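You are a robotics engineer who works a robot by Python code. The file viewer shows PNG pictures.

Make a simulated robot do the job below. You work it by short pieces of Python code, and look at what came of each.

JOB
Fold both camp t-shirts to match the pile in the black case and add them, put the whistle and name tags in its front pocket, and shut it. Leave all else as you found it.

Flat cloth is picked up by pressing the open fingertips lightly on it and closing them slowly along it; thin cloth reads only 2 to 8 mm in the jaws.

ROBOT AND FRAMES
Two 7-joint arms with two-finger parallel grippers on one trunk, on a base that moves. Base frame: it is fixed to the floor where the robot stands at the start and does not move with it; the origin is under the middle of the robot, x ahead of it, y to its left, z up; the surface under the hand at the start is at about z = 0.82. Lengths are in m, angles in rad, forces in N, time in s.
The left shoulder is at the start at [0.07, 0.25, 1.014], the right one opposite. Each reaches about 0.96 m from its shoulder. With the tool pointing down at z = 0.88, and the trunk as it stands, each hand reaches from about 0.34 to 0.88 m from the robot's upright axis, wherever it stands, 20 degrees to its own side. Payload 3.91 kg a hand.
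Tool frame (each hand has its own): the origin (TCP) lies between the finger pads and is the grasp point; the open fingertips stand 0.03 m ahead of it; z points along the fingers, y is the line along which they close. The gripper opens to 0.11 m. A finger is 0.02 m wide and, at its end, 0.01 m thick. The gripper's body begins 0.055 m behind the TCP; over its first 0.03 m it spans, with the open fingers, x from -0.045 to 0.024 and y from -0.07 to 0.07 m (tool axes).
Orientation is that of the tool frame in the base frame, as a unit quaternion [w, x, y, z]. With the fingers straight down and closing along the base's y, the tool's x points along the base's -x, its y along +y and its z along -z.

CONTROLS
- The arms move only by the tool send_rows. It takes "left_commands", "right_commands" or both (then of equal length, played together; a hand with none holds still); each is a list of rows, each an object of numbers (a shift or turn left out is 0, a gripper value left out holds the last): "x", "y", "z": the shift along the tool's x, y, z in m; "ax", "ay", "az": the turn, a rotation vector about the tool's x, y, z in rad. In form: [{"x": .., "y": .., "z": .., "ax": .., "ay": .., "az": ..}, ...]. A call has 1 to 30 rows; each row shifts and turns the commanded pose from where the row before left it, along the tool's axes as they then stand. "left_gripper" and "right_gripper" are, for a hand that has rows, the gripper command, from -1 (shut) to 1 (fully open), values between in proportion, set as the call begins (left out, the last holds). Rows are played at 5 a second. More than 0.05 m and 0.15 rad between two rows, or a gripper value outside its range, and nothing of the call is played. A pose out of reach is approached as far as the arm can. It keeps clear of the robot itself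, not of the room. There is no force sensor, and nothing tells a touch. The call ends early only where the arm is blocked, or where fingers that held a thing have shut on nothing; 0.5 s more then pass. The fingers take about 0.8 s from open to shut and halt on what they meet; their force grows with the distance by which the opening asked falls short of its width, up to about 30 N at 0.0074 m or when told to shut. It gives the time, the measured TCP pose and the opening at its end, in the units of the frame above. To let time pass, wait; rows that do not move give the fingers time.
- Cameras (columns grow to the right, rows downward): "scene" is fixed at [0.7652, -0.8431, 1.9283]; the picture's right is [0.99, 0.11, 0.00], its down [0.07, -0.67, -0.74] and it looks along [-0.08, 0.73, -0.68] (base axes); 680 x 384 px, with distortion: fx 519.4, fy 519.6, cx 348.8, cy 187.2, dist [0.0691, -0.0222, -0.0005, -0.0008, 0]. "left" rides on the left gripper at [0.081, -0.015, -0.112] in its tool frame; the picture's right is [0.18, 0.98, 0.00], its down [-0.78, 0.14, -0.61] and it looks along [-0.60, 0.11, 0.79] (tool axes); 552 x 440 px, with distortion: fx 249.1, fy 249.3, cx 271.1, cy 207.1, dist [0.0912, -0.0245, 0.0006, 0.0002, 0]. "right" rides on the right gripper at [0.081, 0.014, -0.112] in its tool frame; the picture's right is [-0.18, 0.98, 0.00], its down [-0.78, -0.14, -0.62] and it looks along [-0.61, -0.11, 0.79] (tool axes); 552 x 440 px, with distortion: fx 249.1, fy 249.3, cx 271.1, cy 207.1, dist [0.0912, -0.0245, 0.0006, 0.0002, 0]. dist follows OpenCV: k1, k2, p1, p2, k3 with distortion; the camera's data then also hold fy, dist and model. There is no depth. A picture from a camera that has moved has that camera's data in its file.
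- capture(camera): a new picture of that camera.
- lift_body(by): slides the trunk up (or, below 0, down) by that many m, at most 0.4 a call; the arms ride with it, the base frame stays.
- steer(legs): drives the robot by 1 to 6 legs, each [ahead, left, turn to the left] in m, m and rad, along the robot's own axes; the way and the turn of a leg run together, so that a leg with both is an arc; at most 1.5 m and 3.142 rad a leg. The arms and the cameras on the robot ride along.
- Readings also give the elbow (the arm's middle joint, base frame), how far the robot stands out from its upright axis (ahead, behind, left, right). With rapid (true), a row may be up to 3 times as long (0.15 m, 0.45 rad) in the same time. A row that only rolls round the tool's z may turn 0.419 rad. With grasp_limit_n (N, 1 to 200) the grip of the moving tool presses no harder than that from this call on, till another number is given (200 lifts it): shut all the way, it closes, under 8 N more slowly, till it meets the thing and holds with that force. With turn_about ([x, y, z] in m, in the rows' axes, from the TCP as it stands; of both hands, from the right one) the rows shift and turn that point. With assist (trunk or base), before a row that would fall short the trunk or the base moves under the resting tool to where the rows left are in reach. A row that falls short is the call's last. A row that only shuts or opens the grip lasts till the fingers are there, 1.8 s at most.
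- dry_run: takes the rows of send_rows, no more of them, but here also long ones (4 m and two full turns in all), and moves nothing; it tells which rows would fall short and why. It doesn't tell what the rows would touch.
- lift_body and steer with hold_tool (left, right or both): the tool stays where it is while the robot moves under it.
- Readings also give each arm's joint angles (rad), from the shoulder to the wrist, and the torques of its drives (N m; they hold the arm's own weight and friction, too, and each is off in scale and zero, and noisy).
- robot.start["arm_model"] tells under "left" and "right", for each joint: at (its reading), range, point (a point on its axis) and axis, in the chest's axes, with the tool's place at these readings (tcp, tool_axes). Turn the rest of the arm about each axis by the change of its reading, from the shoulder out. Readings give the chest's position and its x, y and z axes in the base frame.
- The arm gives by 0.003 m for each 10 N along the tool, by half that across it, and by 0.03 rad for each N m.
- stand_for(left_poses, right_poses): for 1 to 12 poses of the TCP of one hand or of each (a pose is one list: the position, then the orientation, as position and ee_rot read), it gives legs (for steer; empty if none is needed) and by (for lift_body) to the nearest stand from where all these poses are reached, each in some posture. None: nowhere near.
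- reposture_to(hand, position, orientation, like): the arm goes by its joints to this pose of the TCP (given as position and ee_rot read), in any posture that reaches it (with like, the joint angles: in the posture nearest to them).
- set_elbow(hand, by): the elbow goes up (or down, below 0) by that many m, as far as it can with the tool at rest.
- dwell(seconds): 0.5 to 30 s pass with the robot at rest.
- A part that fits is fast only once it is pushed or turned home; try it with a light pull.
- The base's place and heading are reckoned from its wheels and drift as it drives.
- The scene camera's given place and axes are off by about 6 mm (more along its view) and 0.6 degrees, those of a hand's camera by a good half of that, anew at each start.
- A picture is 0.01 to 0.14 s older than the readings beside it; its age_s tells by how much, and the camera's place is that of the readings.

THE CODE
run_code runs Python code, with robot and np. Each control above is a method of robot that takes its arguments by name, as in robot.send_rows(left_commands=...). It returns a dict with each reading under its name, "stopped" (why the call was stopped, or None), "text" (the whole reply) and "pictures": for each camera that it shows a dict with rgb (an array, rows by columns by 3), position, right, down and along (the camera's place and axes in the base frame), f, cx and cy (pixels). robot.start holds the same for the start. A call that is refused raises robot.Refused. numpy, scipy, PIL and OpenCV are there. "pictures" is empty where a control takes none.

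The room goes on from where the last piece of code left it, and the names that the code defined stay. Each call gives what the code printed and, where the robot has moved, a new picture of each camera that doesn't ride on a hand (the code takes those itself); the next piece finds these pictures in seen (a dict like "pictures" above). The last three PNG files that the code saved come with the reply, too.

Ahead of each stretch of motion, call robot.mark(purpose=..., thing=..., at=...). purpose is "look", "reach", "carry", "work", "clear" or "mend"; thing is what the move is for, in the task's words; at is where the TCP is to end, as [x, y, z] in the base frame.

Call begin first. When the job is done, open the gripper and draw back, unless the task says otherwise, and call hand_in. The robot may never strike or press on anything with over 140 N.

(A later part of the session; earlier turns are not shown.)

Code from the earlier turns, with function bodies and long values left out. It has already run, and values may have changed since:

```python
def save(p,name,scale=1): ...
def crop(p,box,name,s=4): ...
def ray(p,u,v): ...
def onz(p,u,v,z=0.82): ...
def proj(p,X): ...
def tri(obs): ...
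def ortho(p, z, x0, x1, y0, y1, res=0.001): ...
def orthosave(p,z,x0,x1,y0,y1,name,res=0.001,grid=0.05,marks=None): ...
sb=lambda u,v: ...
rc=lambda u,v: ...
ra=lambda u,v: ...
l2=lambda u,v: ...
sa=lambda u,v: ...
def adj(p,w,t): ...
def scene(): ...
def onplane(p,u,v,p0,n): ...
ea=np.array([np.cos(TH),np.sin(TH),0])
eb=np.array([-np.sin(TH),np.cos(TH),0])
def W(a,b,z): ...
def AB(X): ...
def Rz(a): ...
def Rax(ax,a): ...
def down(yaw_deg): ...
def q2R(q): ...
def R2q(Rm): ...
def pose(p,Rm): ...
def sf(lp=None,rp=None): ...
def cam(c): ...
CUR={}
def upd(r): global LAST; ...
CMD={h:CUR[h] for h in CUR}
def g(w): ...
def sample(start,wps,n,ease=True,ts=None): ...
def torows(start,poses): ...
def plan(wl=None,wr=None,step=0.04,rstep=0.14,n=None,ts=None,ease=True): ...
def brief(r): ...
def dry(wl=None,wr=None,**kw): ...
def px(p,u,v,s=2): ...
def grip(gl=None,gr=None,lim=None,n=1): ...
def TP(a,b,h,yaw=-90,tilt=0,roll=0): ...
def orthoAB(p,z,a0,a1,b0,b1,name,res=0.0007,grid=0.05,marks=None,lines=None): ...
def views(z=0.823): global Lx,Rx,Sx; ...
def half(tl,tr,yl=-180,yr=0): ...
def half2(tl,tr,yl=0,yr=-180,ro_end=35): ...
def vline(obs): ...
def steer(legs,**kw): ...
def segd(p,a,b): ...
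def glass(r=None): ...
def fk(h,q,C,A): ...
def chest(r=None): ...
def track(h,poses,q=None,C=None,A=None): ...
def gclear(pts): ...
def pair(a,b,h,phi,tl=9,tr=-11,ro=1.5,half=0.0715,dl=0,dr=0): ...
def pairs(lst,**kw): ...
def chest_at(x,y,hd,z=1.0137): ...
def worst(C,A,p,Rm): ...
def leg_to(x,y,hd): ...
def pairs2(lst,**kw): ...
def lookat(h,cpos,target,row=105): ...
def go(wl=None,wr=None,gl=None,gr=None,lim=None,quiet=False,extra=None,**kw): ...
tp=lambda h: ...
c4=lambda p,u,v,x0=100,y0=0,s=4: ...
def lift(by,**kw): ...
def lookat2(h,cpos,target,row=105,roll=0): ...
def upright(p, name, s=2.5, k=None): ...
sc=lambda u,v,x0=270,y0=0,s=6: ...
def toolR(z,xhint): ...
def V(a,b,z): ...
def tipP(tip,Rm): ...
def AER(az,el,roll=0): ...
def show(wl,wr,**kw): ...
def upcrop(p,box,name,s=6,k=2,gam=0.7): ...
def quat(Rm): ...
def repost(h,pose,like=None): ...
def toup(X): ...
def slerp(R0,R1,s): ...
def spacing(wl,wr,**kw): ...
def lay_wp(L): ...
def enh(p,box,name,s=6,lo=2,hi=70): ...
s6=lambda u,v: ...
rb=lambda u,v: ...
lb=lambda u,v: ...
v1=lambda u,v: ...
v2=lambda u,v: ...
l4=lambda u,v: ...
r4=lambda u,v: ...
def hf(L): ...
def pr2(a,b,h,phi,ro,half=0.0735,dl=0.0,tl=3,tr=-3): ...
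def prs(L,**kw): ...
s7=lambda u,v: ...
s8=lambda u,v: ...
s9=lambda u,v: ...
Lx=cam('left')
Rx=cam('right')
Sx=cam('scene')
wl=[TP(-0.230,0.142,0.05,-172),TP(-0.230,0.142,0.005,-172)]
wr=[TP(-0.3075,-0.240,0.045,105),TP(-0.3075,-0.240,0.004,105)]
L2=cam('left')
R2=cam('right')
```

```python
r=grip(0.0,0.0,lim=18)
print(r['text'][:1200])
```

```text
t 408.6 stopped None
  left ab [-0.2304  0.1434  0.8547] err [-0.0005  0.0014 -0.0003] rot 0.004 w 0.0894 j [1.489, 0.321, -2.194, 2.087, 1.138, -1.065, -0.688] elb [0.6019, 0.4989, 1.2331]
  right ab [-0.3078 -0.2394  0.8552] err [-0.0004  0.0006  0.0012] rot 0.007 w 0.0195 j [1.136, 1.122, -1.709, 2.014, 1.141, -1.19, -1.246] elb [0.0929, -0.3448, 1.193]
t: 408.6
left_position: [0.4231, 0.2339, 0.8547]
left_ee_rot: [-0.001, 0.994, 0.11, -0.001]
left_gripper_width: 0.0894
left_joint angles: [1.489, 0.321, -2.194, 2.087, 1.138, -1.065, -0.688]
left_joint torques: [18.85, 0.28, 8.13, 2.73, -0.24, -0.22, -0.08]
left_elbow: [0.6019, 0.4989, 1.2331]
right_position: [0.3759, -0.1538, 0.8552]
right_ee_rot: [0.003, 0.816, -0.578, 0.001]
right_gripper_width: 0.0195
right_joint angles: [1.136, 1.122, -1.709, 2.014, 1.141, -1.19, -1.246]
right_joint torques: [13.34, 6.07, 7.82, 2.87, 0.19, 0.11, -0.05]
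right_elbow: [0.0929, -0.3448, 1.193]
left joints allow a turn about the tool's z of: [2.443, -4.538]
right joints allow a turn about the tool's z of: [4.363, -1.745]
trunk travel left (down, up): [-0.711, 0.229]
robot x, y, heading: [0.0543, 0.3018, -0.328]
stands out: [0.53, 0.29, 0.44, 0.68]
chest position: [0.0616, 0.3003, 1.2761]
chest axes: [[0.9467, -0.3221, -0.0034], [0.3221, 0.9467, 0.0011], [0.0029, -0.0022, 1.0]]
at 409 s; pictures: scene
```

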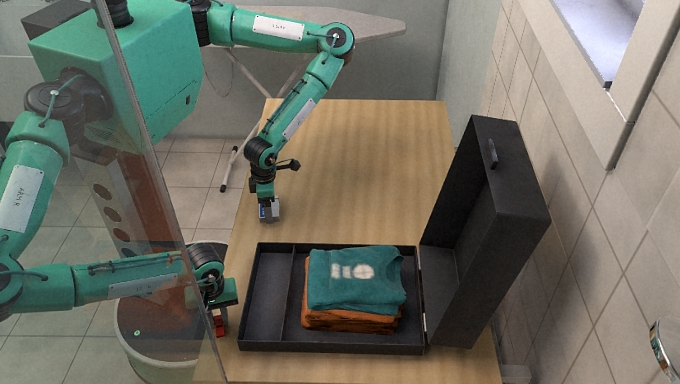

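```python
wl=[TP(-0.229,0.142,0.04,-173),TP(-0.215,0.10,0.08,-177),TP(-0.188,0.03,0.085,-180)]
wr=[TP(-0.3075,-0.240,0.05,104),TP(-0.27,-0.235,0.08,98),TP(-0.195,-0.23,0.065,90)]
show(wl,wr)
robot.mark(purpose='carry',thing='whistle and name tags',at=list(map(float,TP(-0.195,-0.23,0.01,90)[0])))
r=go(wl,wr,n=9)
L2=cam('left'); R2=cam('right'); save(L2,'L.png',2); save(R2,'R.png',2)
```

```text
left [ 1.62  0.29 -2.09  2.08  1.35 -1.11 -0.84] elb [0.6  0.48 1.29] res 0.000
  left [ 1.62  0.2  -2.04  1.91  1.46 -1.12 -1.  ] elb [0.6  0.45 1.29] res 0.000
  left [ 1.62  0.17 -2.03  1.84  1.49 -1.12 -1.05] elb [0.6  0.43 1.29] res 0.000
  right [ 1.25  1.11 -1.63  2.04  1.28 -1.33 -1.16] elb [ 0.11 -0.35  1.21] res 0.000
  right [ 1.26  0.97 -1.61  1.88  1.31 -1.35 -1.06] elb [ 0.16 -0.33  1.2 ] res 0.000
  right [ 1.25  0.91 -1.61  1.81  1.31 -1.34 -1.04] elb [ 0.18 -0.32  1.19] res 0.000
  glass 0.145
6 rows: every row is in reach
t 410.9 stopped None
  left ab [-0.1882  0.0323  0.9354] err [-0.0004  0.0022  0.0004] rot 0.007 w 0.0894 j [1.616, 0.18, -2.023, 1.861, 1.478, -1.127, -1.042] elb [0.598, 0.4402, 1.2859]
  right ab [-0.1949 -0.2294  0.9158] err [0.0001 0.0006 0.0008] rot 0.003 w 0.0195 j [1.255, 0.915, -1.602, 1.826, 1.306, -1.347, -1.037] elb [0.179, -0.324, 1.1949]
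at 411 s; pictures: scene, L.png, R.png
```

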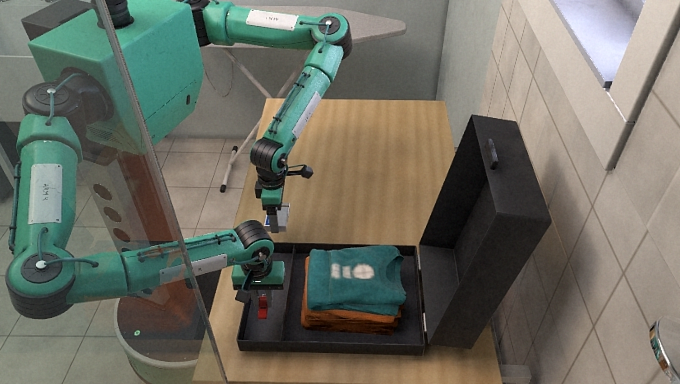

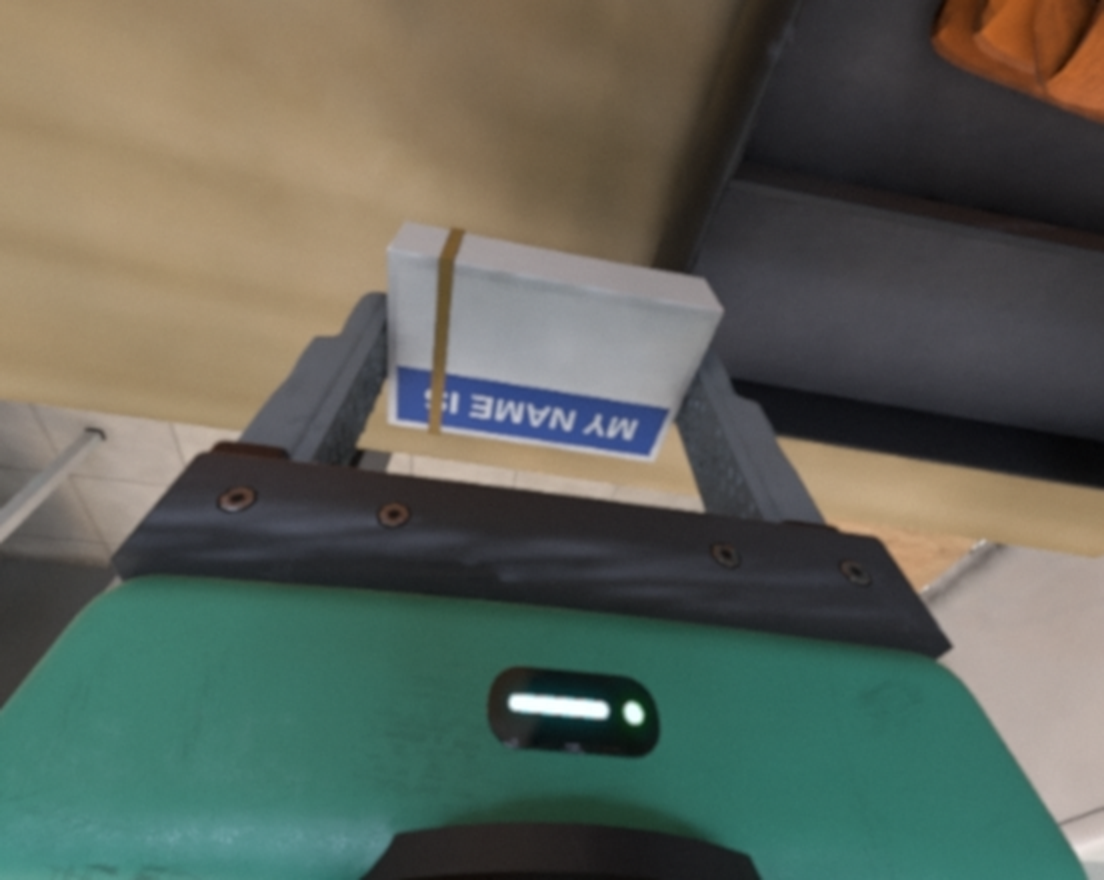

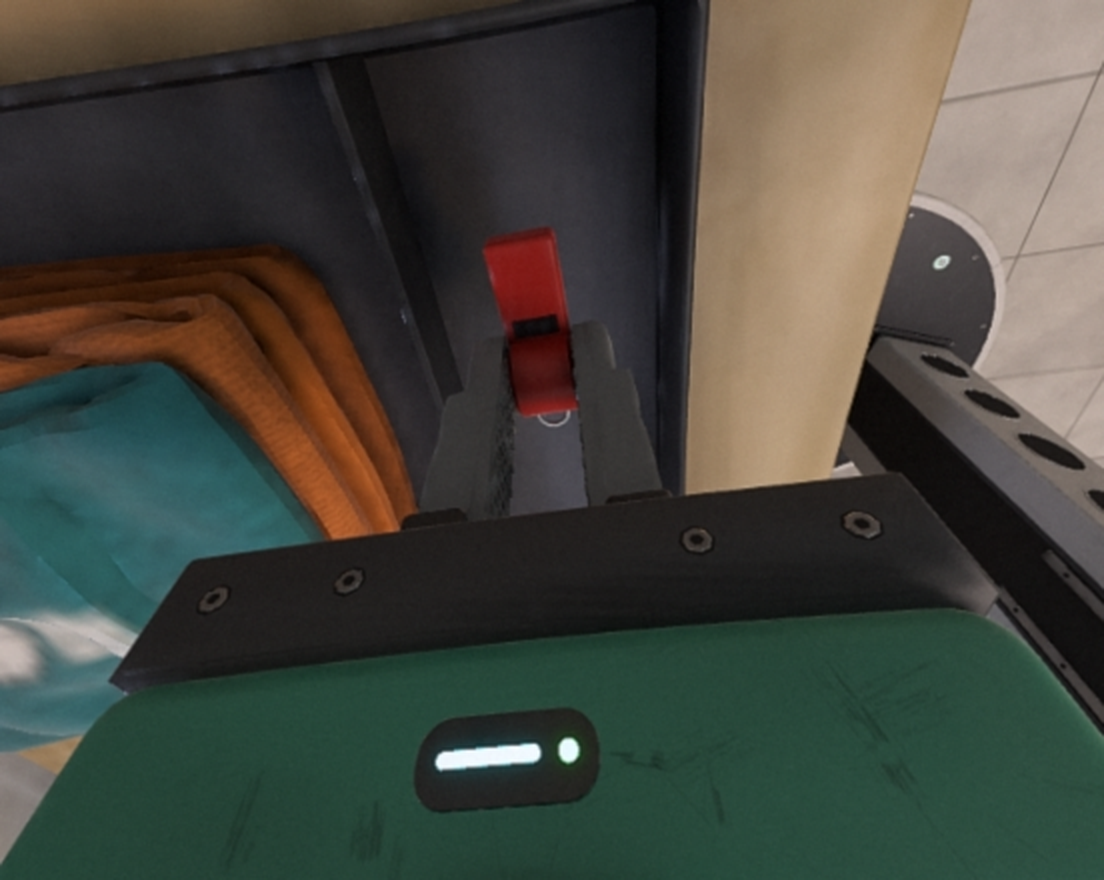

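```python
def plane(p,a,b):
    o,d1=ray(*px(p,*a)); _,d2=ray(*px(p,*b)); n=np.cross(d1,d2); return o,n/np.linalg.norm(n)
def online(p,uv,pl):
    o,d=ray(*px(p,*uv)); t=((pl[0]-o)@pl[1])/(d@pl[1]); return np.round(AB(o+t*d),4)
pl=plane(Rx,(130,75),(286,540))
print('divider foot',online(R2,(366,70),pl),online(R2,(458,385),pl))
pl=plane(Rx,(42,52),(243,545))
print('divider top',online(R2,(330,75),pl),online(R2,(443,395),pl))
for u,v in [(700,100),(690,400),(657,100),(660,400)]:
    print((u,v),np.round(AB(onz(*px(R2,u,v),0.863)),4),np.round(AB(onz(*px(R2,u,v),0.826)),4))
for u,v in [(740,180),(1100,252),(780,435),(1100,484),(740,382),(1100,432)]:
    print('L',(u,v),np.round(AB(onz(*px(L2,u,v),0.863)),4),np.round(AB(onz(*px(L2,u,v),0.826)),4))
P=np.array([AB(onz(*px(L2,u,v),0.842+0.0807)) for u,v in [(390,247),(722,312),(655,461),(390,422)]]); print(P.round(4),P.mean(0))
```

```text
divider foot [-0.1514 -0.3054  0.8287] [-0.1455 -0.1826  0.8286]
divider top [-0.1518 -0.3068  0.8634] [-0.1524 -0.2069  0.8716]
(700, 100) [-0.2488 -0.2843  0.863 ] [-0.2576 -0.2783  0.826 ]
(690, 400) [-0.2476 -0.1811  0.863 ] [-0.2562 -0.1518  0.826 ]
(657, 100) [-0.2373 -0.2866  0.863 ] [-0.2435 -0.2811  0.826 ]
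(660, 400) [-0.2357 -0.1832  0.863 ] [-0.2416 -0.1544  0.826 ]
L (740, 180) [-0.1388 -0.0255  0.863 ] [-0.1452 -0.0404  0.826 ]
L (1100, 252) [-0.1418 -0.1595  0.863 ] [-0.1489 -0.2013  0.826 ]
L (780, 435) [-0.2413 -0.0922  0.863 ] [-0.2684 -0.1204  0.826 ]
L (1100, 484) [-0.243  -0.2556  0.863 ] [-0.2704 -0.3167  0.826 ]
L (740, 382) [-0.2157 -0.0609  0.863 ] [-0.2376 -0.0829  0.826 ]
L (1100, 432) [-0.2141 -0.2284  0.863 ] [-0.2356 -0.2841  0.826 ]
[[-0.1578  0.077   0.9227]
 [-0.1597 -0.011   0.9227]
 [-0.216  -0.0111  0.9227]
 [-0.2146  0.0775  0.9227]] [-0.187   0.0331  0.9227]
at 411 s; pictures: none, as the robot has not moved
```

```python
wr=[TP(-0.195,-0.23,0.011,90)]
robot.mark(purpose='carry',thing='whistle',at=list(map(float,wr[-1][0])))
r=go(None,wr,n=5)
if not r['stopped']:
    robot.mark(purpose='clear',thing='whistle',at=list(map(float,wr[-1][0])))
    r=grip(None,0.038)
R3=cam('right'); save(R3,'R.png',2)
print(robot.start['arm_model']['left'])
```

```text
t 412.5 stopped None
  left ab [-0.1878  0.0324  0.9351] err [-0.      0.0024  0.0001] rot 0.007 w 0.0894 j [1.616, 0.18, -2.023, 1.861, 1.478, -1.127, -1.042] elb [0.598, 0.441, 1.285]
  right ab [-0.1951 -0.2291  0.8613] err [-0.0001  0.0009  0.0003] rot 0.004 w 0.0195 j [1.173, 0.88, -1.625, 1.754, 1.243, -1.267, -1.049] elb [0.184, -0.316, 1.1701]
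t 413.1 stopped None
  left ab [-0.1878  0.0324  0.9351] err [-0.      0.0024  0.0001] rot 0.007 w 0.0894 j [1.616, 0.18, -2.023, 1.861, 1.478, -1.127, -1.042] elb [0.598, 0.441, 1.285]
  right ab [-0.1947 -0.2292  0.8613] err [0.0003 0.0008 0.0003] rot 0.005 w 0.0383 j [1.175, 0.878, -1.627, 1.754, 1.236, -1.271, -1.044] elb [0.185, -0.316, 1.1701]
{'at': [2.47366, 0.20961, -2.38796, 0.77021, 2.53719, -1.88478, 0.3468], 'range': [[-1.15192, 2.96706], [-0.40143, 2.56563], [-2.56563, 2.56563], [0.03491, 2.51327], [-2.86234, 2.86234], [-2.00713, 2.00713], [-3.00197, 3.00197]], 'point': [[0.0666, 0.1745, 0.0005], [0.0666, 0.2501, 0.0005], [0.139, 0.2751, 0.0929], [0.3211, 0.32, 0.3017], [0.4258, 0.2951, 0.3549], [0.6507, 0.2154, 0.4349], [0.6511, 0.2151, 0.3799]], 'axis': [[0.0, -1.0, 0.0001], [-0.7872, 0.0001, 0.6167], [-0.6032, -0.2082, -0.7699], [0.4451, 0.7132, -0.5415], [-0.8938, 0.3166, -0.3177], [-0.3349, -0.9422, 0.0033], [-0.0077, 0.0062, 1.0]], 'slides': [False, False, False, False, False, False, False], 'tcp': [0.6522, 0.2142, 0.2449], 'tool_axes': [[-1.0, -0.0053, -0.0077], [-0.0053, 1.0, -0.0063], [0.0077, -0.0062, -1.0]]}
at 413 s; pictures: scene, R.png
```

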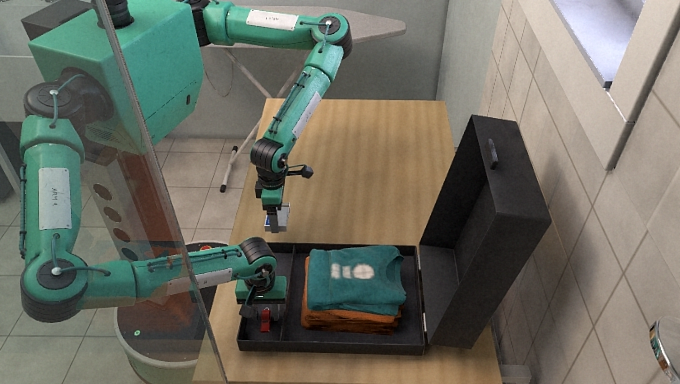

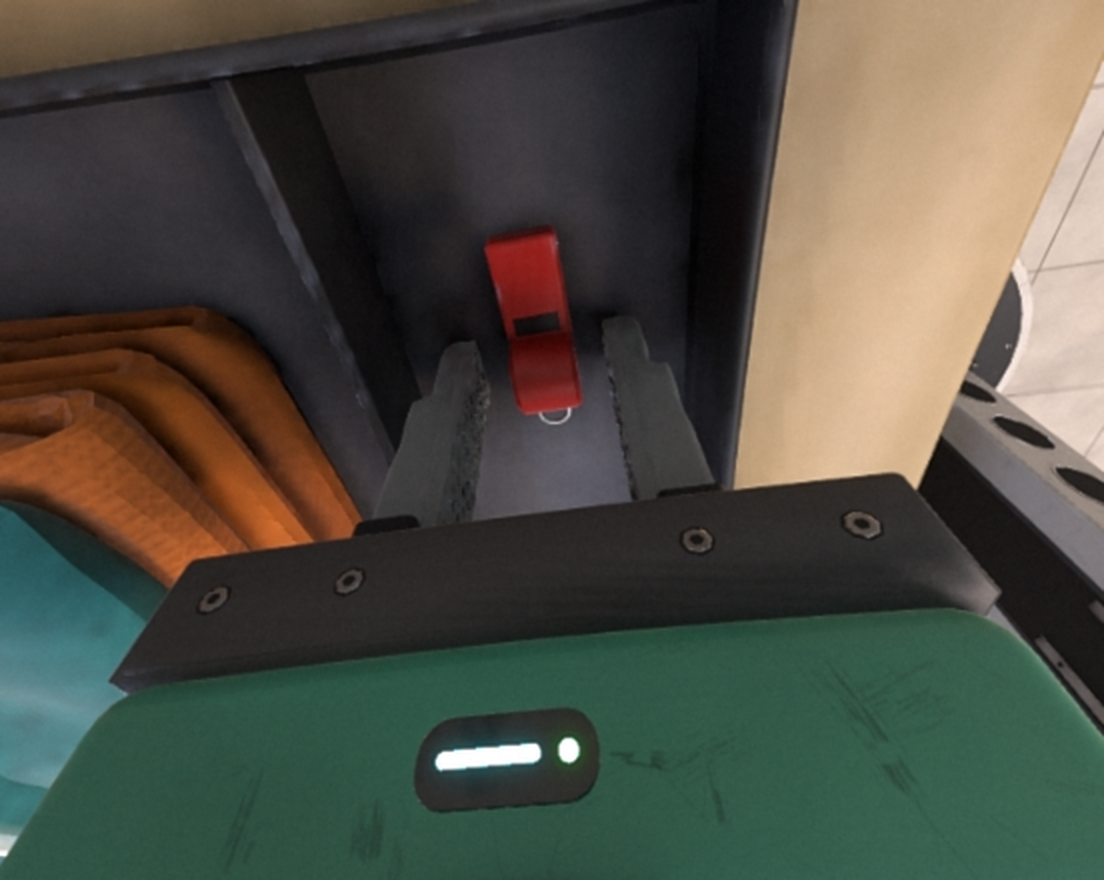

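```python
S=[cam('scene') for _ in range(6)]
Sx=dict(S[0]); Sx['rgb']=np.mean([s['rgb'].astype(float) for s in S],0).astype(np.uint8)
from PIL import Image
def gcrop(p,box,name,s,gam=0.55,gain=1.3):
    im=np.clip((p['rgb'].astype(float)/255)**gam*gain*255-40,0,255).astype(np.uint8)
    Image.fromarray(im).crop(box).resize(((box[2]-box[0])*s,(box[3]-box[1])*s),Image.BICUBIC).save(name)
gcrop(Sx,(460,105,560,230),'c1.png',9)
gcrop(Sx,(400,100,570,365),'c2.png',4)
gcrop(Sx,(470,130,515,180),'c3.png',18,0.5,1.6)
```

```text
at 413 s; pictures: c1.png, c2.png, c3.png
```

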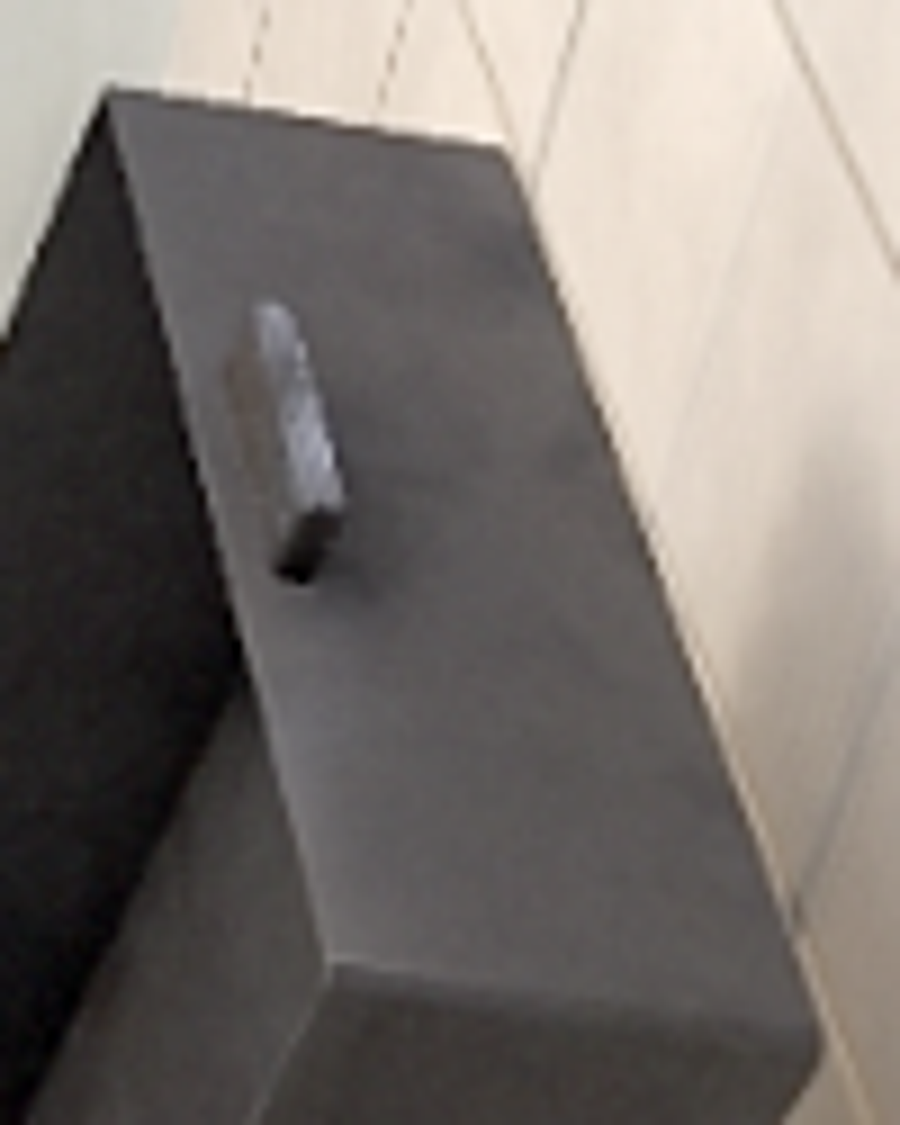

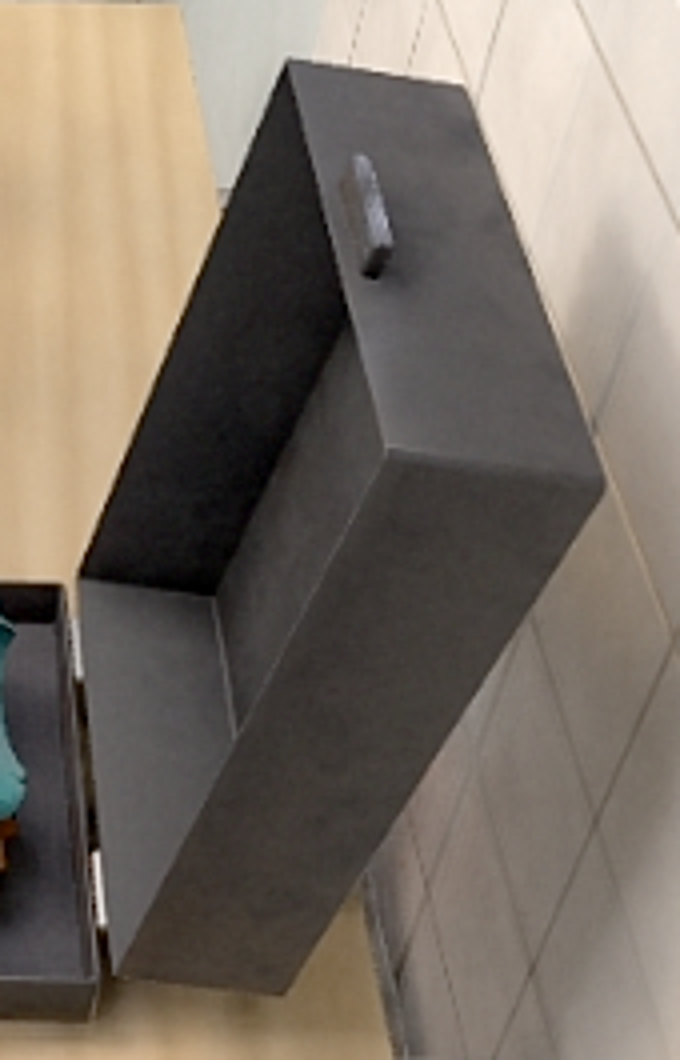

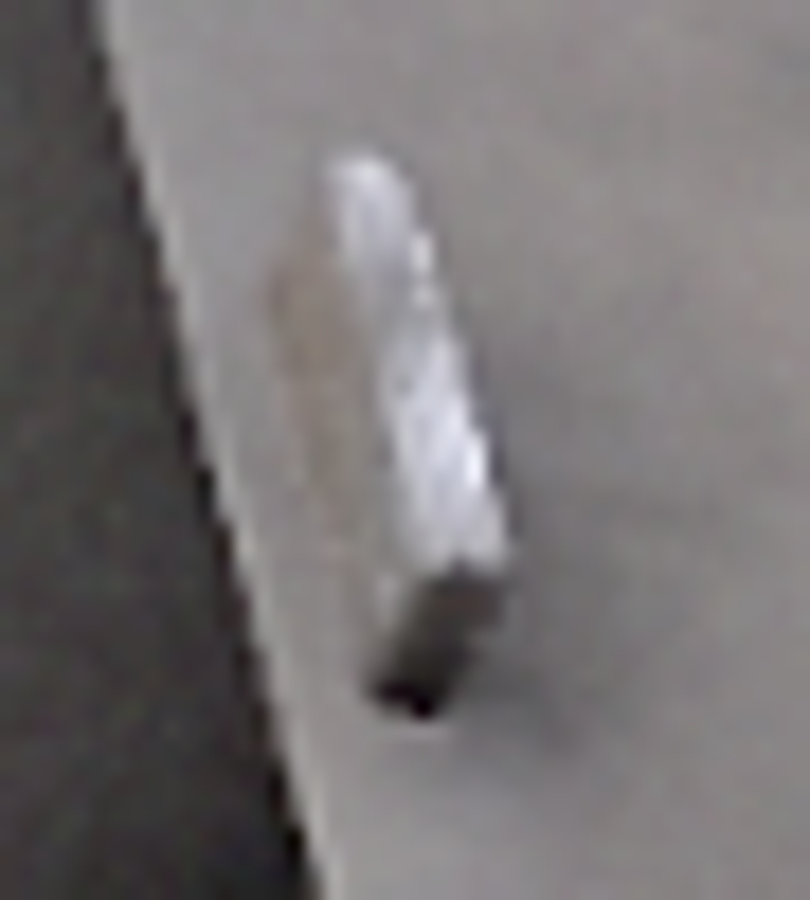

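```python
def onb(obs,b):
    o,d=ray(*obs); t=(b-AB(o)[1])/(d@eb); return AB(o+t*d)
c1=lambda u,v: sc(u,v,460,105,9)
c2=lambda u,v: sc(u,v,400,100,4)
c3=lambda u,v: sc(u,v,470,130,18)
for n,(u,v) in dict(fl=(516,485),fr=(476,682),bl=(833,492),br=(848,690)).items():
    print(n,AB(onz(*px(Sx,u,v),0.863)).round(4))
for bn,bf in((-0.312,-0.014),(-0.32,-0.02)):
    A1,A2,B1,B2=onb(c1(330,962),bn),onb(c1(822,1040),bn),onb(c1(108,90),bf),onb(c1(502,147),bf)
    print('near rim',A1.round(4),'near back',A2.round(4),'far rim',B1.round(4),'far back',B2.round(4))
    print('hinge corner',onb(c2(113,976),bn).round(4),onb(c2(79,576),bf).round(4), 'back low',onb(c2(285,995),bn).round(4))
    Pn=np.array([A1,A2,B1,B2]); cen=Pn.mean(0); n=np.linalg.svd(Pn-cen)[2][2]; n*=np.sign(n[2]); print('n',n.round(3))
    def onpl(obs,off):
        o,d=ray(*obs); o=AB(o); d=np.array([d@ea,d@eb,d[2]]); return o+d*((cen+off*n-o)@n)/(d@n)
    print('tab base near',onpl(c3(365,705),0).round(4),onpl(c3(432,718),0).round(4),'far',onpl(c3(270,272),0).round(4))
    for off in(0.015,0.02,0.025):
        print(off,'tab top near',onpl(c3(435,562),off).round(4),onpl(c3(510,575),off).round(4),'far',onpl(c3(330,160),off).round(4),onpl(c3(392,162),off).round(4))
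print('hinges',AB(onz(*c2(76,648),0.866)).round(4),AB(onz(*c2(98,888),0.866)).round(4))
```

```text
fl [-0.2371 -0.016   0.863 ]
fr [-0.2357 -0.3132  0.863 ]
bl [ 0.1923 -0.0162  0.863 ]
br [ 0.1878 -0.3121  0.863 ]
near rim [ 0.2685 -0.312   1.2938] near back [ 0.3651 -0.312   1.2757] far rim [ 0.2712 -0.014   1.2888] far back [ 0.367 -0.014  1.274]
hinge corner [ 0.1966 -0.312   0.868 ] [ 0.2003 -0.014   0.8694] back low [ 0.2954 -0.312   0.8538]
n [0.169 0.01  0.986]
tab base near [ 0.2787 -0.1942  1.2901] [ 0.2858 -0.1947  1.2889] far [ 0.2815 -0.1187  1.2889]
0.015 tab top near [ 0.2844 -0.1877  1.3043] [ 0.2923 -0.188   1.3029] far [ 0.2856 -0.1173  1.3034] [ 0.2929 -0.1158  1.3021]
0.02 tab top near [ 0.2821 -0.1945  1.3098] [ 0.29   -0.1947  1.3085] far [ 0.2834 -0.1246  1.3089] [ 0.2905 -0.1232  1.3077]
0.025 tab top near [ 0.2798 -0.2012  1.3154] [ 0.2876 -0.2015  1.314 ] far [ 0.2811 -0.132   1.3144] [ 0.2882 -0.1306  1.3132]
near rim [ 0.2654 -0.32    1.3018] near back [ 0.3609 -0.32    1.2839] far rim [ 0.2696 -0.02    1.2929] far back [ 0.3648 -0.02    1.2782]
hinge corner [ 0.1945 -0.32    0.8813] [ 0.1992 -0.02    0.8762] back low [ 0.2921 -0.32    0.8673]
n [0.168 0.022 0.985]
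tab base near [ 0.2762 -0.2019  1.2966] [ 0.2832 -0.2023  1.2954] far [ 0.2794 -0.1258  1.2943]
0.015 tab top near [ 0.2818 -0.1955  1.3107] [ 0.2896 -0.1958  1.3094] far [ 0.2834 -0.1246  1.3088] [ 0.2906 -0.1231  1.3076]
0.02 tab top near [ 0.2794 -0.2024  1.3163] [ 0.2872 -0.2027  1.315 ] far [ 0.2811 -0.1321  1.3145] [ 0.2882 -0.1306  1.3132]
0.025 tab top near [ 0.2771 -0.2093  1.3219] [ 0.2849 -0.2095  1.3206] far [ 0.2787 -0.1396  1.3201] [ 0.2858 -0.1381  1.3189]
hinges [ 0.1941 -0.0734  0.866 ] [ 0.1933 -0.2537  0.866 ]
at 413 s; pictures: none, as the robot has not moved
```

```python
HG=dict(a=0.186,z=0.866,b=-0.158,R=0.431,w=0.014)
def LP(th,e,hc=0.014,s=0.008,back=0.0):
    t=np.radians(th); r=HG['R']+hc
    a=HG['a']-r*np.cos(t)+HG['w']*np.sin(t); z=HG['z']+r*np.sin(t)+HG['w']*np.cos(t)
    Rm=AER(0,e,0)
    return (W(a,HG['b'],z)-(0.03-s+back)*Rm[:,2],Rm)
print(AER(0,-30,0).round(2))
C0,A0=chest()
def test(e0,e1,dz,emid=None,verbose=True):
    C=C0+np.array([0,0,dz])
    wr=[TP(-0.195,-0.23,0.09,90),TP(-0.12,-0.24,0.28,115,-25),LP(100,e0,back=0.12,hc=0.04),LP(100,e0)]
    ps=sample(CUR['right'],wr,30)
    ths=np.linspace(100,0,21); es=np.linspace(e0,e1,21)
    arc=[LP(t,e) for t,e in zip(ths,es)]
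    o=track('right',ps+arc,C=C,A=A0)
    print('e0',e0,'e1',e1,'dz',dz,'maxres %.4f'%max(x[2] for x in o),'glass',round(min(gclear(x[1]) for x in o),3),'worst',round(min(worst(C,A0,*p) for p in arc),3))
    if verbose:
        for i in (5,10,15,20,29,34,38,42,46,50): print('  ',i,o[i][0].round(2),'elb',o[i][1][3].round(2),'res %.3f'%o[i][2])
test(-25,-20,0)
test(-30,-15,0.1)
test(-35,-20,0.12,verbose=False)
```

```text
[[ 0.5   0.08  0.86]
 [ 0.04 -1.    0.07]
 [ 0.87  0.   -0.5 ]]
e0 -25 e1 -20 dz 0 maxres 0.0003 glass 0.14 worst 0.14
   5 [ 1.34  0.98 -1.54  1.93  1.32 -1.38 -1.12] elb [ 0.16 -0.34  1.22] res 0.000
   10 [ 1.5   1.   -1.41  1.95  1.34 -1.3  -1.46] elb [ 0.16 -0.34  1.26] res 0.000
   15 [ 1.68  0.8  -1.37  1.79  1.22 -1.3  -1.81] elb [ 0.23 -0.31  1.31] res 0.000
   20 [ 1.78  0.54 -1.37  1.47  1.12 -1.09 -2.25] elb [ 0.31 -0.25  1.35] res 0.000
   29 [ 1.66  0.15 -1.38  0.76  1.19 -0.67 -2.82] elb [ 0.41 -0.12  1.32] res 0.000
   34 [ 1.68  0.57 -1.42  1.54  0.92 -0.84 -2.35] elb [ 0.31 -0.26  1.31] res 0.000
   38 [ 1.59  0.89 -1.41  2.06  0.74 -0.93 -2.11] elb [ 0.2  -0.33  1.28] res 0.000
   42 [ 1.36  1.17 -1.45  2.41  0.4  -0.9  -1.91] elb [ 0.09 -0.35  1.24] res 0.000
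   46 [ 0.95  1.31 -1.56  2.47 -0.29 -0.79 -1.6 ] elb [ 0.02 -0.35  1.2 ] res 0.000
   50 [ 0.63  1.19 -1.64  2.19 -0.9  -0.79 -1.22] elb [ 0.02 -0.33  1.14] res 0.000
e0 -30 e1 -15 dz 0.1 maxres 0.0003 glass 0.137 worst 0.133
   5 [ 1.2   0.93 -1.62  1.83  1.18 -1.22 -1.12] elb [ 0.17 -0.33  1.28] res 0.000
   10 [ 1.36  1.   -1.51  1.93  1.19 -1.13 -1.42] elb [ 0.16 -0.34  1.33] res 0.000
   15 [ 1.57  0.82 -1.46  1.82  1.12 -1.18 -1.76] elb [ 0.23 -0.31  1.38] res 0.000
   20 [ 1.7   0.55 -1.45  1.5   1.08 -1.02 -2.21] elb [ 0.31 -0.25  1.42] res 0.000
   29 [ 1.58  0.15 -1.46  0.76  1.2  -0.63 -2.8 ] elb [ 0.41 -0.12  1.38] res 0.000
   34 [ 1.58  0.59 -1.52  1.57  0.81 -0.77 -2.24] elb [ 0.3  -0.26  1.38] res 0.000
   38 [ 1.44  0.9  -1.5   2.07  0.5  -0.85 -1.99] elb [ 0.2  -0.33  1.34] res 0.000
   42 [ 1.11  1.14 -1.52  2.33 -0.01 -0.82 -1.74] elb [ 0.09 -0.35  1.29] res 0.000
   46 [ 0.68  1.2  -1.55  2.26 -0.74 -0.77 -1.34] elb [ 0.03 -0.34  1.25] res 0.000
   50 [ 0.44  1.02 -1.59  1.87 -1.29 -0.82 -0.92] elb [ 0.03 -0.3   1.17] res 0.000
e0 -35 e1 -20 dz 0.12 maxres 0.0002 glass 0.136 worst 0.132
at 413 s; pictures: none, as the robot has not moved
```

```python
wr=[TP(-0.195,-0.23,0.07,90),TP(-0.17,-0.25,0.14,100,-8),TP(-0.12,-0.265,0.24,120,-22)]
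wl=[TP(-0.189,0.02,0.085,-180),TP(-0.190,-0.04,0.08,-180),TP(-0.191,-0.10,0.06,-180)]
show(wl,wr,ts=[0.3,0.6,1.0])
robot.mark(purpose='carry',thing='name tags',at=list(map(float,TP(-0.191,-0.10,0.012,-180)[0])))
r=go(wl,wr,n=9,ts=[0.3,0.6,1.0])
L2=cam('left'); save(L2,'L.png',2)
```

```text
left [ 1.6   0.1  -2.    1.75  1.51 -1.14 -1.08] elb [0.59 0.41 1.28] res 0.000
  left [ 1.54 -0.06 -1.97  1.5   1.57 -1.17 -1.17] elb [0.57 0.35 1.26] res 0.000
  left [ 1.51 -0.12 -1.97  1.4   1.58 -1.17 -1.21] elb [0.56 0.33 1.24] res 0.000
  right [ 1.29  0.95 -1.57  1.86  1.31 -1.35 -1.12] elb [ 0.17 -0.33  1.21] res 0.000
  right [ 1.4   1.01 -1.49  1.89  1.33 -1.3  -1.44] elb [ 0.16 -0.34  1.24] res 0.000
  right [ 1.45  1.01 -1.45  1.88  1.34 -1.27 -1.61] elb [ 0.15 -0.34  1.25] res 0.000
  glass 0.124
9 rows: every row is in reach
t 415.5 stopped None
  left ab [-0.1906 -0.0979  0.91  ] err [0.0003 0.0022 0.    ] rot 0.007 w 0.0894 j [1.51, -0.105, -1.965, 1.422, 1.564, -1.169, -1.194] elb [0.5589, 0.3331, 1.244]
  right ab [-0.1308 -0.2637  1.0887] err [0.0003 0.0014 0.0009] rot 0.007 w 0.0383 j [1.464, 1.014, -1.456, 1.895, 1.335, -1.269, -1.6] elb [0.1532, -0.341, 1.2541]
at 415 s; pictures: scene, L.png
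```

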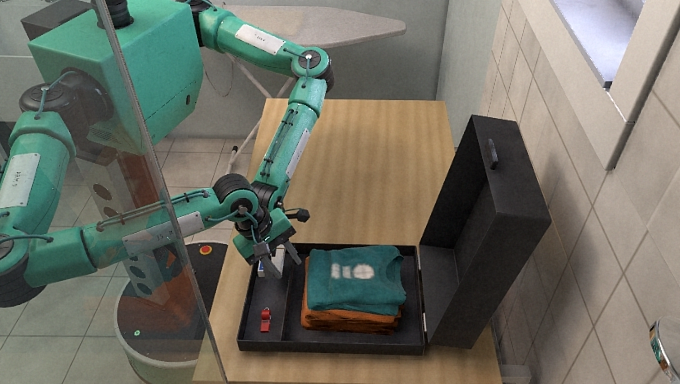

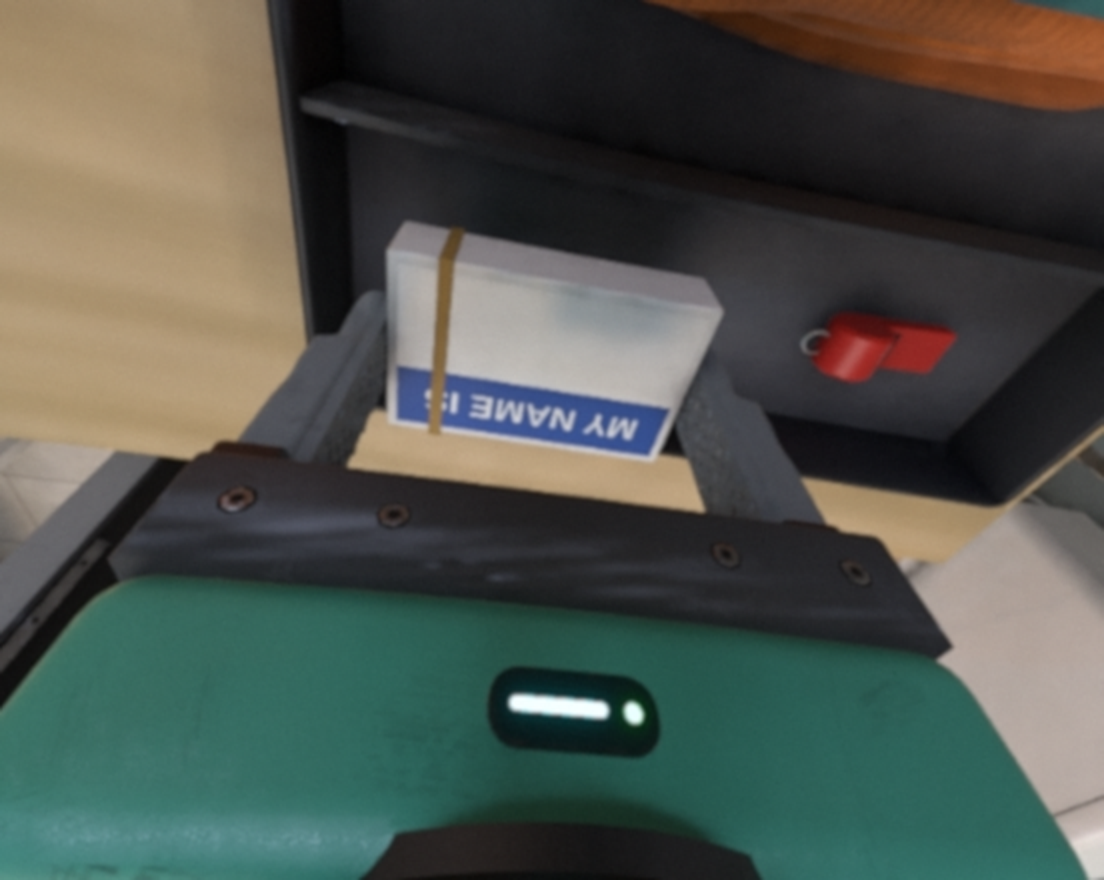

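```python
wl=[TP(-0.191,-0.109,0.04,-180),TP(-0.191,-0.111,0.012,-180)]
r=go(wl,None,n=5)
if not r['stopped']:
    robot.mark(purpose='clear',thing='name tags',at=list(map(float,TP(-0.191,-0.111,0.112,-180)[0])))
    r=grip(0.106,None)
    L2=cam('left'); save(L2,'L.png',2)
```

```text
t 416.7 stopped None
  left ab [-0.1909 -0.1094  0.8622] err [0.     0.0016 0.0002] rot 0.006 w 0.0894 j [1.429, -0.154, -2.012, 1.309, 1.536, -1.122, -1.23] elb [0.546, 0.3181, 1.2131]
  right ab [-0.131  -0.2637  1.0883] err [0.0001 0.0013 0.0005] rot 0.007 w 0.0383 j [1.461, 1.014, -1.457, 1.897, 1.332, -1.267, -1.599] elb [0.1528, -0.3412, 1.255]
t 417.4 stopped None
  left ab [-0.1907 -0.109   0.8624] err [0.0001 0.002  0.0004] rot 0.006 w 0.1063 j [1.429, -0.154, -2.012, 1.309, 1.536, -1.124, -1.232] elb [0.546, 0.3181, 1.2131]
  right ab [-0.131  -0.2637  1.0884] err [0.0001 0.0013 0.0006] rot 0.007 w 0.0383 j [1.461, 1.014, -1.457, 1.895, 1.332, -1.267, -1.599] elb [0.1528, -0.3412, 1.255]
at 417 s; pictures: scene, L.png
```

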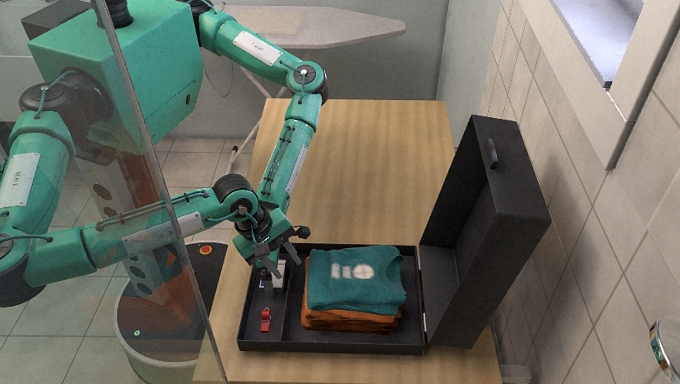

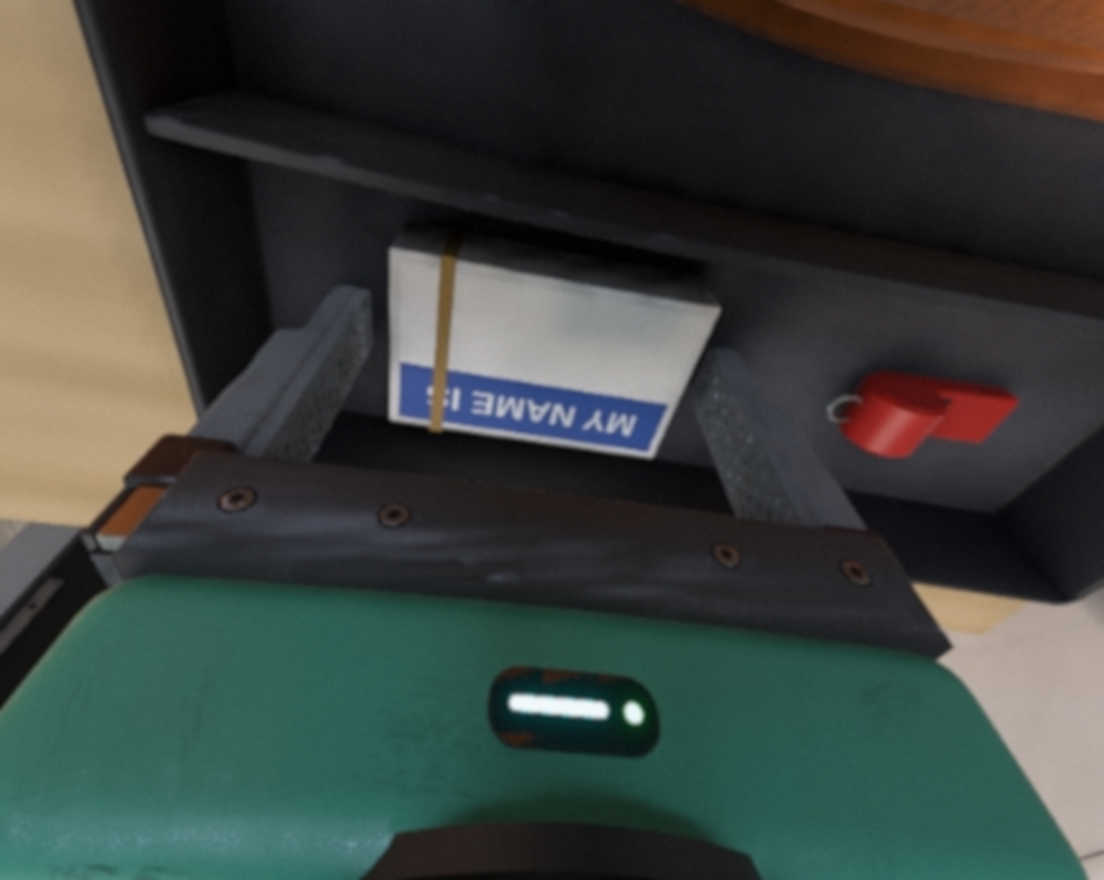

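```python
r=lift(0.10)
print(CMD['left'][0],CUR['left'][0],CMD['right'][0],CUR['right'][0])
wl=[TP(-0.185,-0.03,0.15,-165),TP(-0.17,0.17,0.17,-110,0,-15)]
wr=[TP(0.0,-0.225,0.44,150,-42),LP(100,-32,back=0.07,hc=0.03)]
show(wl,wr)
```

```text
t 419.2 stopped None
  left ab [-0.1908 -0.1096  0.9614] err [0. 0. 0.] rot 0.000 w 0.1063 j [1.435, -0.155, -2.019, 1.311, 1.545, -1.117, -1.23] elb [0.5461, 0.3168, 1.3139]
  right ab [-0.1312 -0.2643  1.1874] err [0. 0. 0.] rot 0.000 w 0.0383 j [1.477, 1.016, -1.475, 1.897, 1.339, -1.262, -1.597] elb [0.1521, -0.341, 1.356]
[ 0.4824 -0.0152  0.9614] [ 0.4824 -0.0152  0.9614] [ 0.5539 -0.1648  1.1874] [ 0.5539 -0.1648  1.1874]
  left [ 1.56  0.17 -2.04  1.79  1.44 -1.06 -0.64] elb [0.6  0.43 1.36] res 0.000
  left [ 1.57  0.49 -2.08  2.09  1.23 -0.97 -0.14] elb [0.6  0.56 1.37] res 0.000
  left [ 1.52  0.7  -2.08  2.23  1.05 -0.95  0.17] elb [0.58 0.64 1.35] res 0.000
  right [ 1.55  0.88 -1.44  1.82  1.22 -1.13 -1.91] elb [ 0.2  -0.33  1.37] res 0.000
  right [ 1.62  0.61 -1.45  1.52  1.12 -0.98 -2.25] elb [ 0.3  -0.27  1.39] res 0.000
  right [ 1.65  0.31 -1.46  1.07  1.14 -0.79 -2.64] elb [ 0.38 -0.18  1.41] res 0.000
  glass 0.127
13 rows: every row is in reach
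at 419 s; pictures: scene
```

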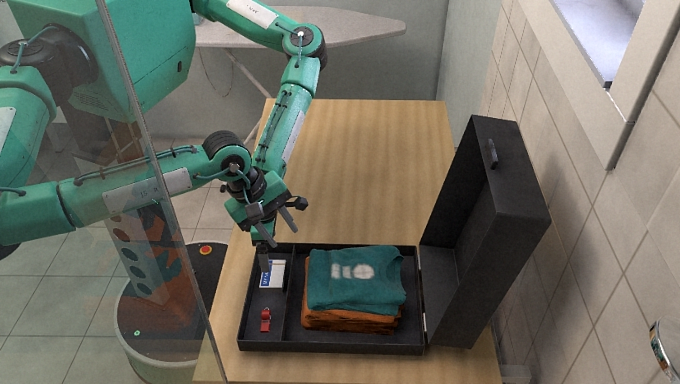

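```python
robot.mark(purpose='reach',thing="case's lid",at=list(map(float,LP(100,-32)[0])))
r=go(wl,wr,gr=0.10,n=14)
print('glass',glass())
L4=cam('left'); R4=cam('right'); S4=cam('scene'); save(L4,'L.png',2); save(R4,'R.png',2); save(S4,'S.png',2)
```

```text
t 423.0 stopped None
  left ab [-0.1692  0.1782  1.0203] err [0.0007 0.0005 0.0013] rot 0.008 w 0.1063 j [1.51, 0.703, -2.054, 2.243, 1.047, -0.972, 0.168] elb [0.5821, 0.6481, 1.347]
  right ab [ 0.2035 -0.1556  1.3664] err [0.0015 0.0025 0.0001] rot 0.002 w 0.1 j [1.649, 0.316, -1.44, 1.084, 1.127, -0.808, -2.632] elb [0.3739, -0.1799, 1.4081]
glass 0.166
at 423 s; pictures: scene, L.png, R.png, S.png
```

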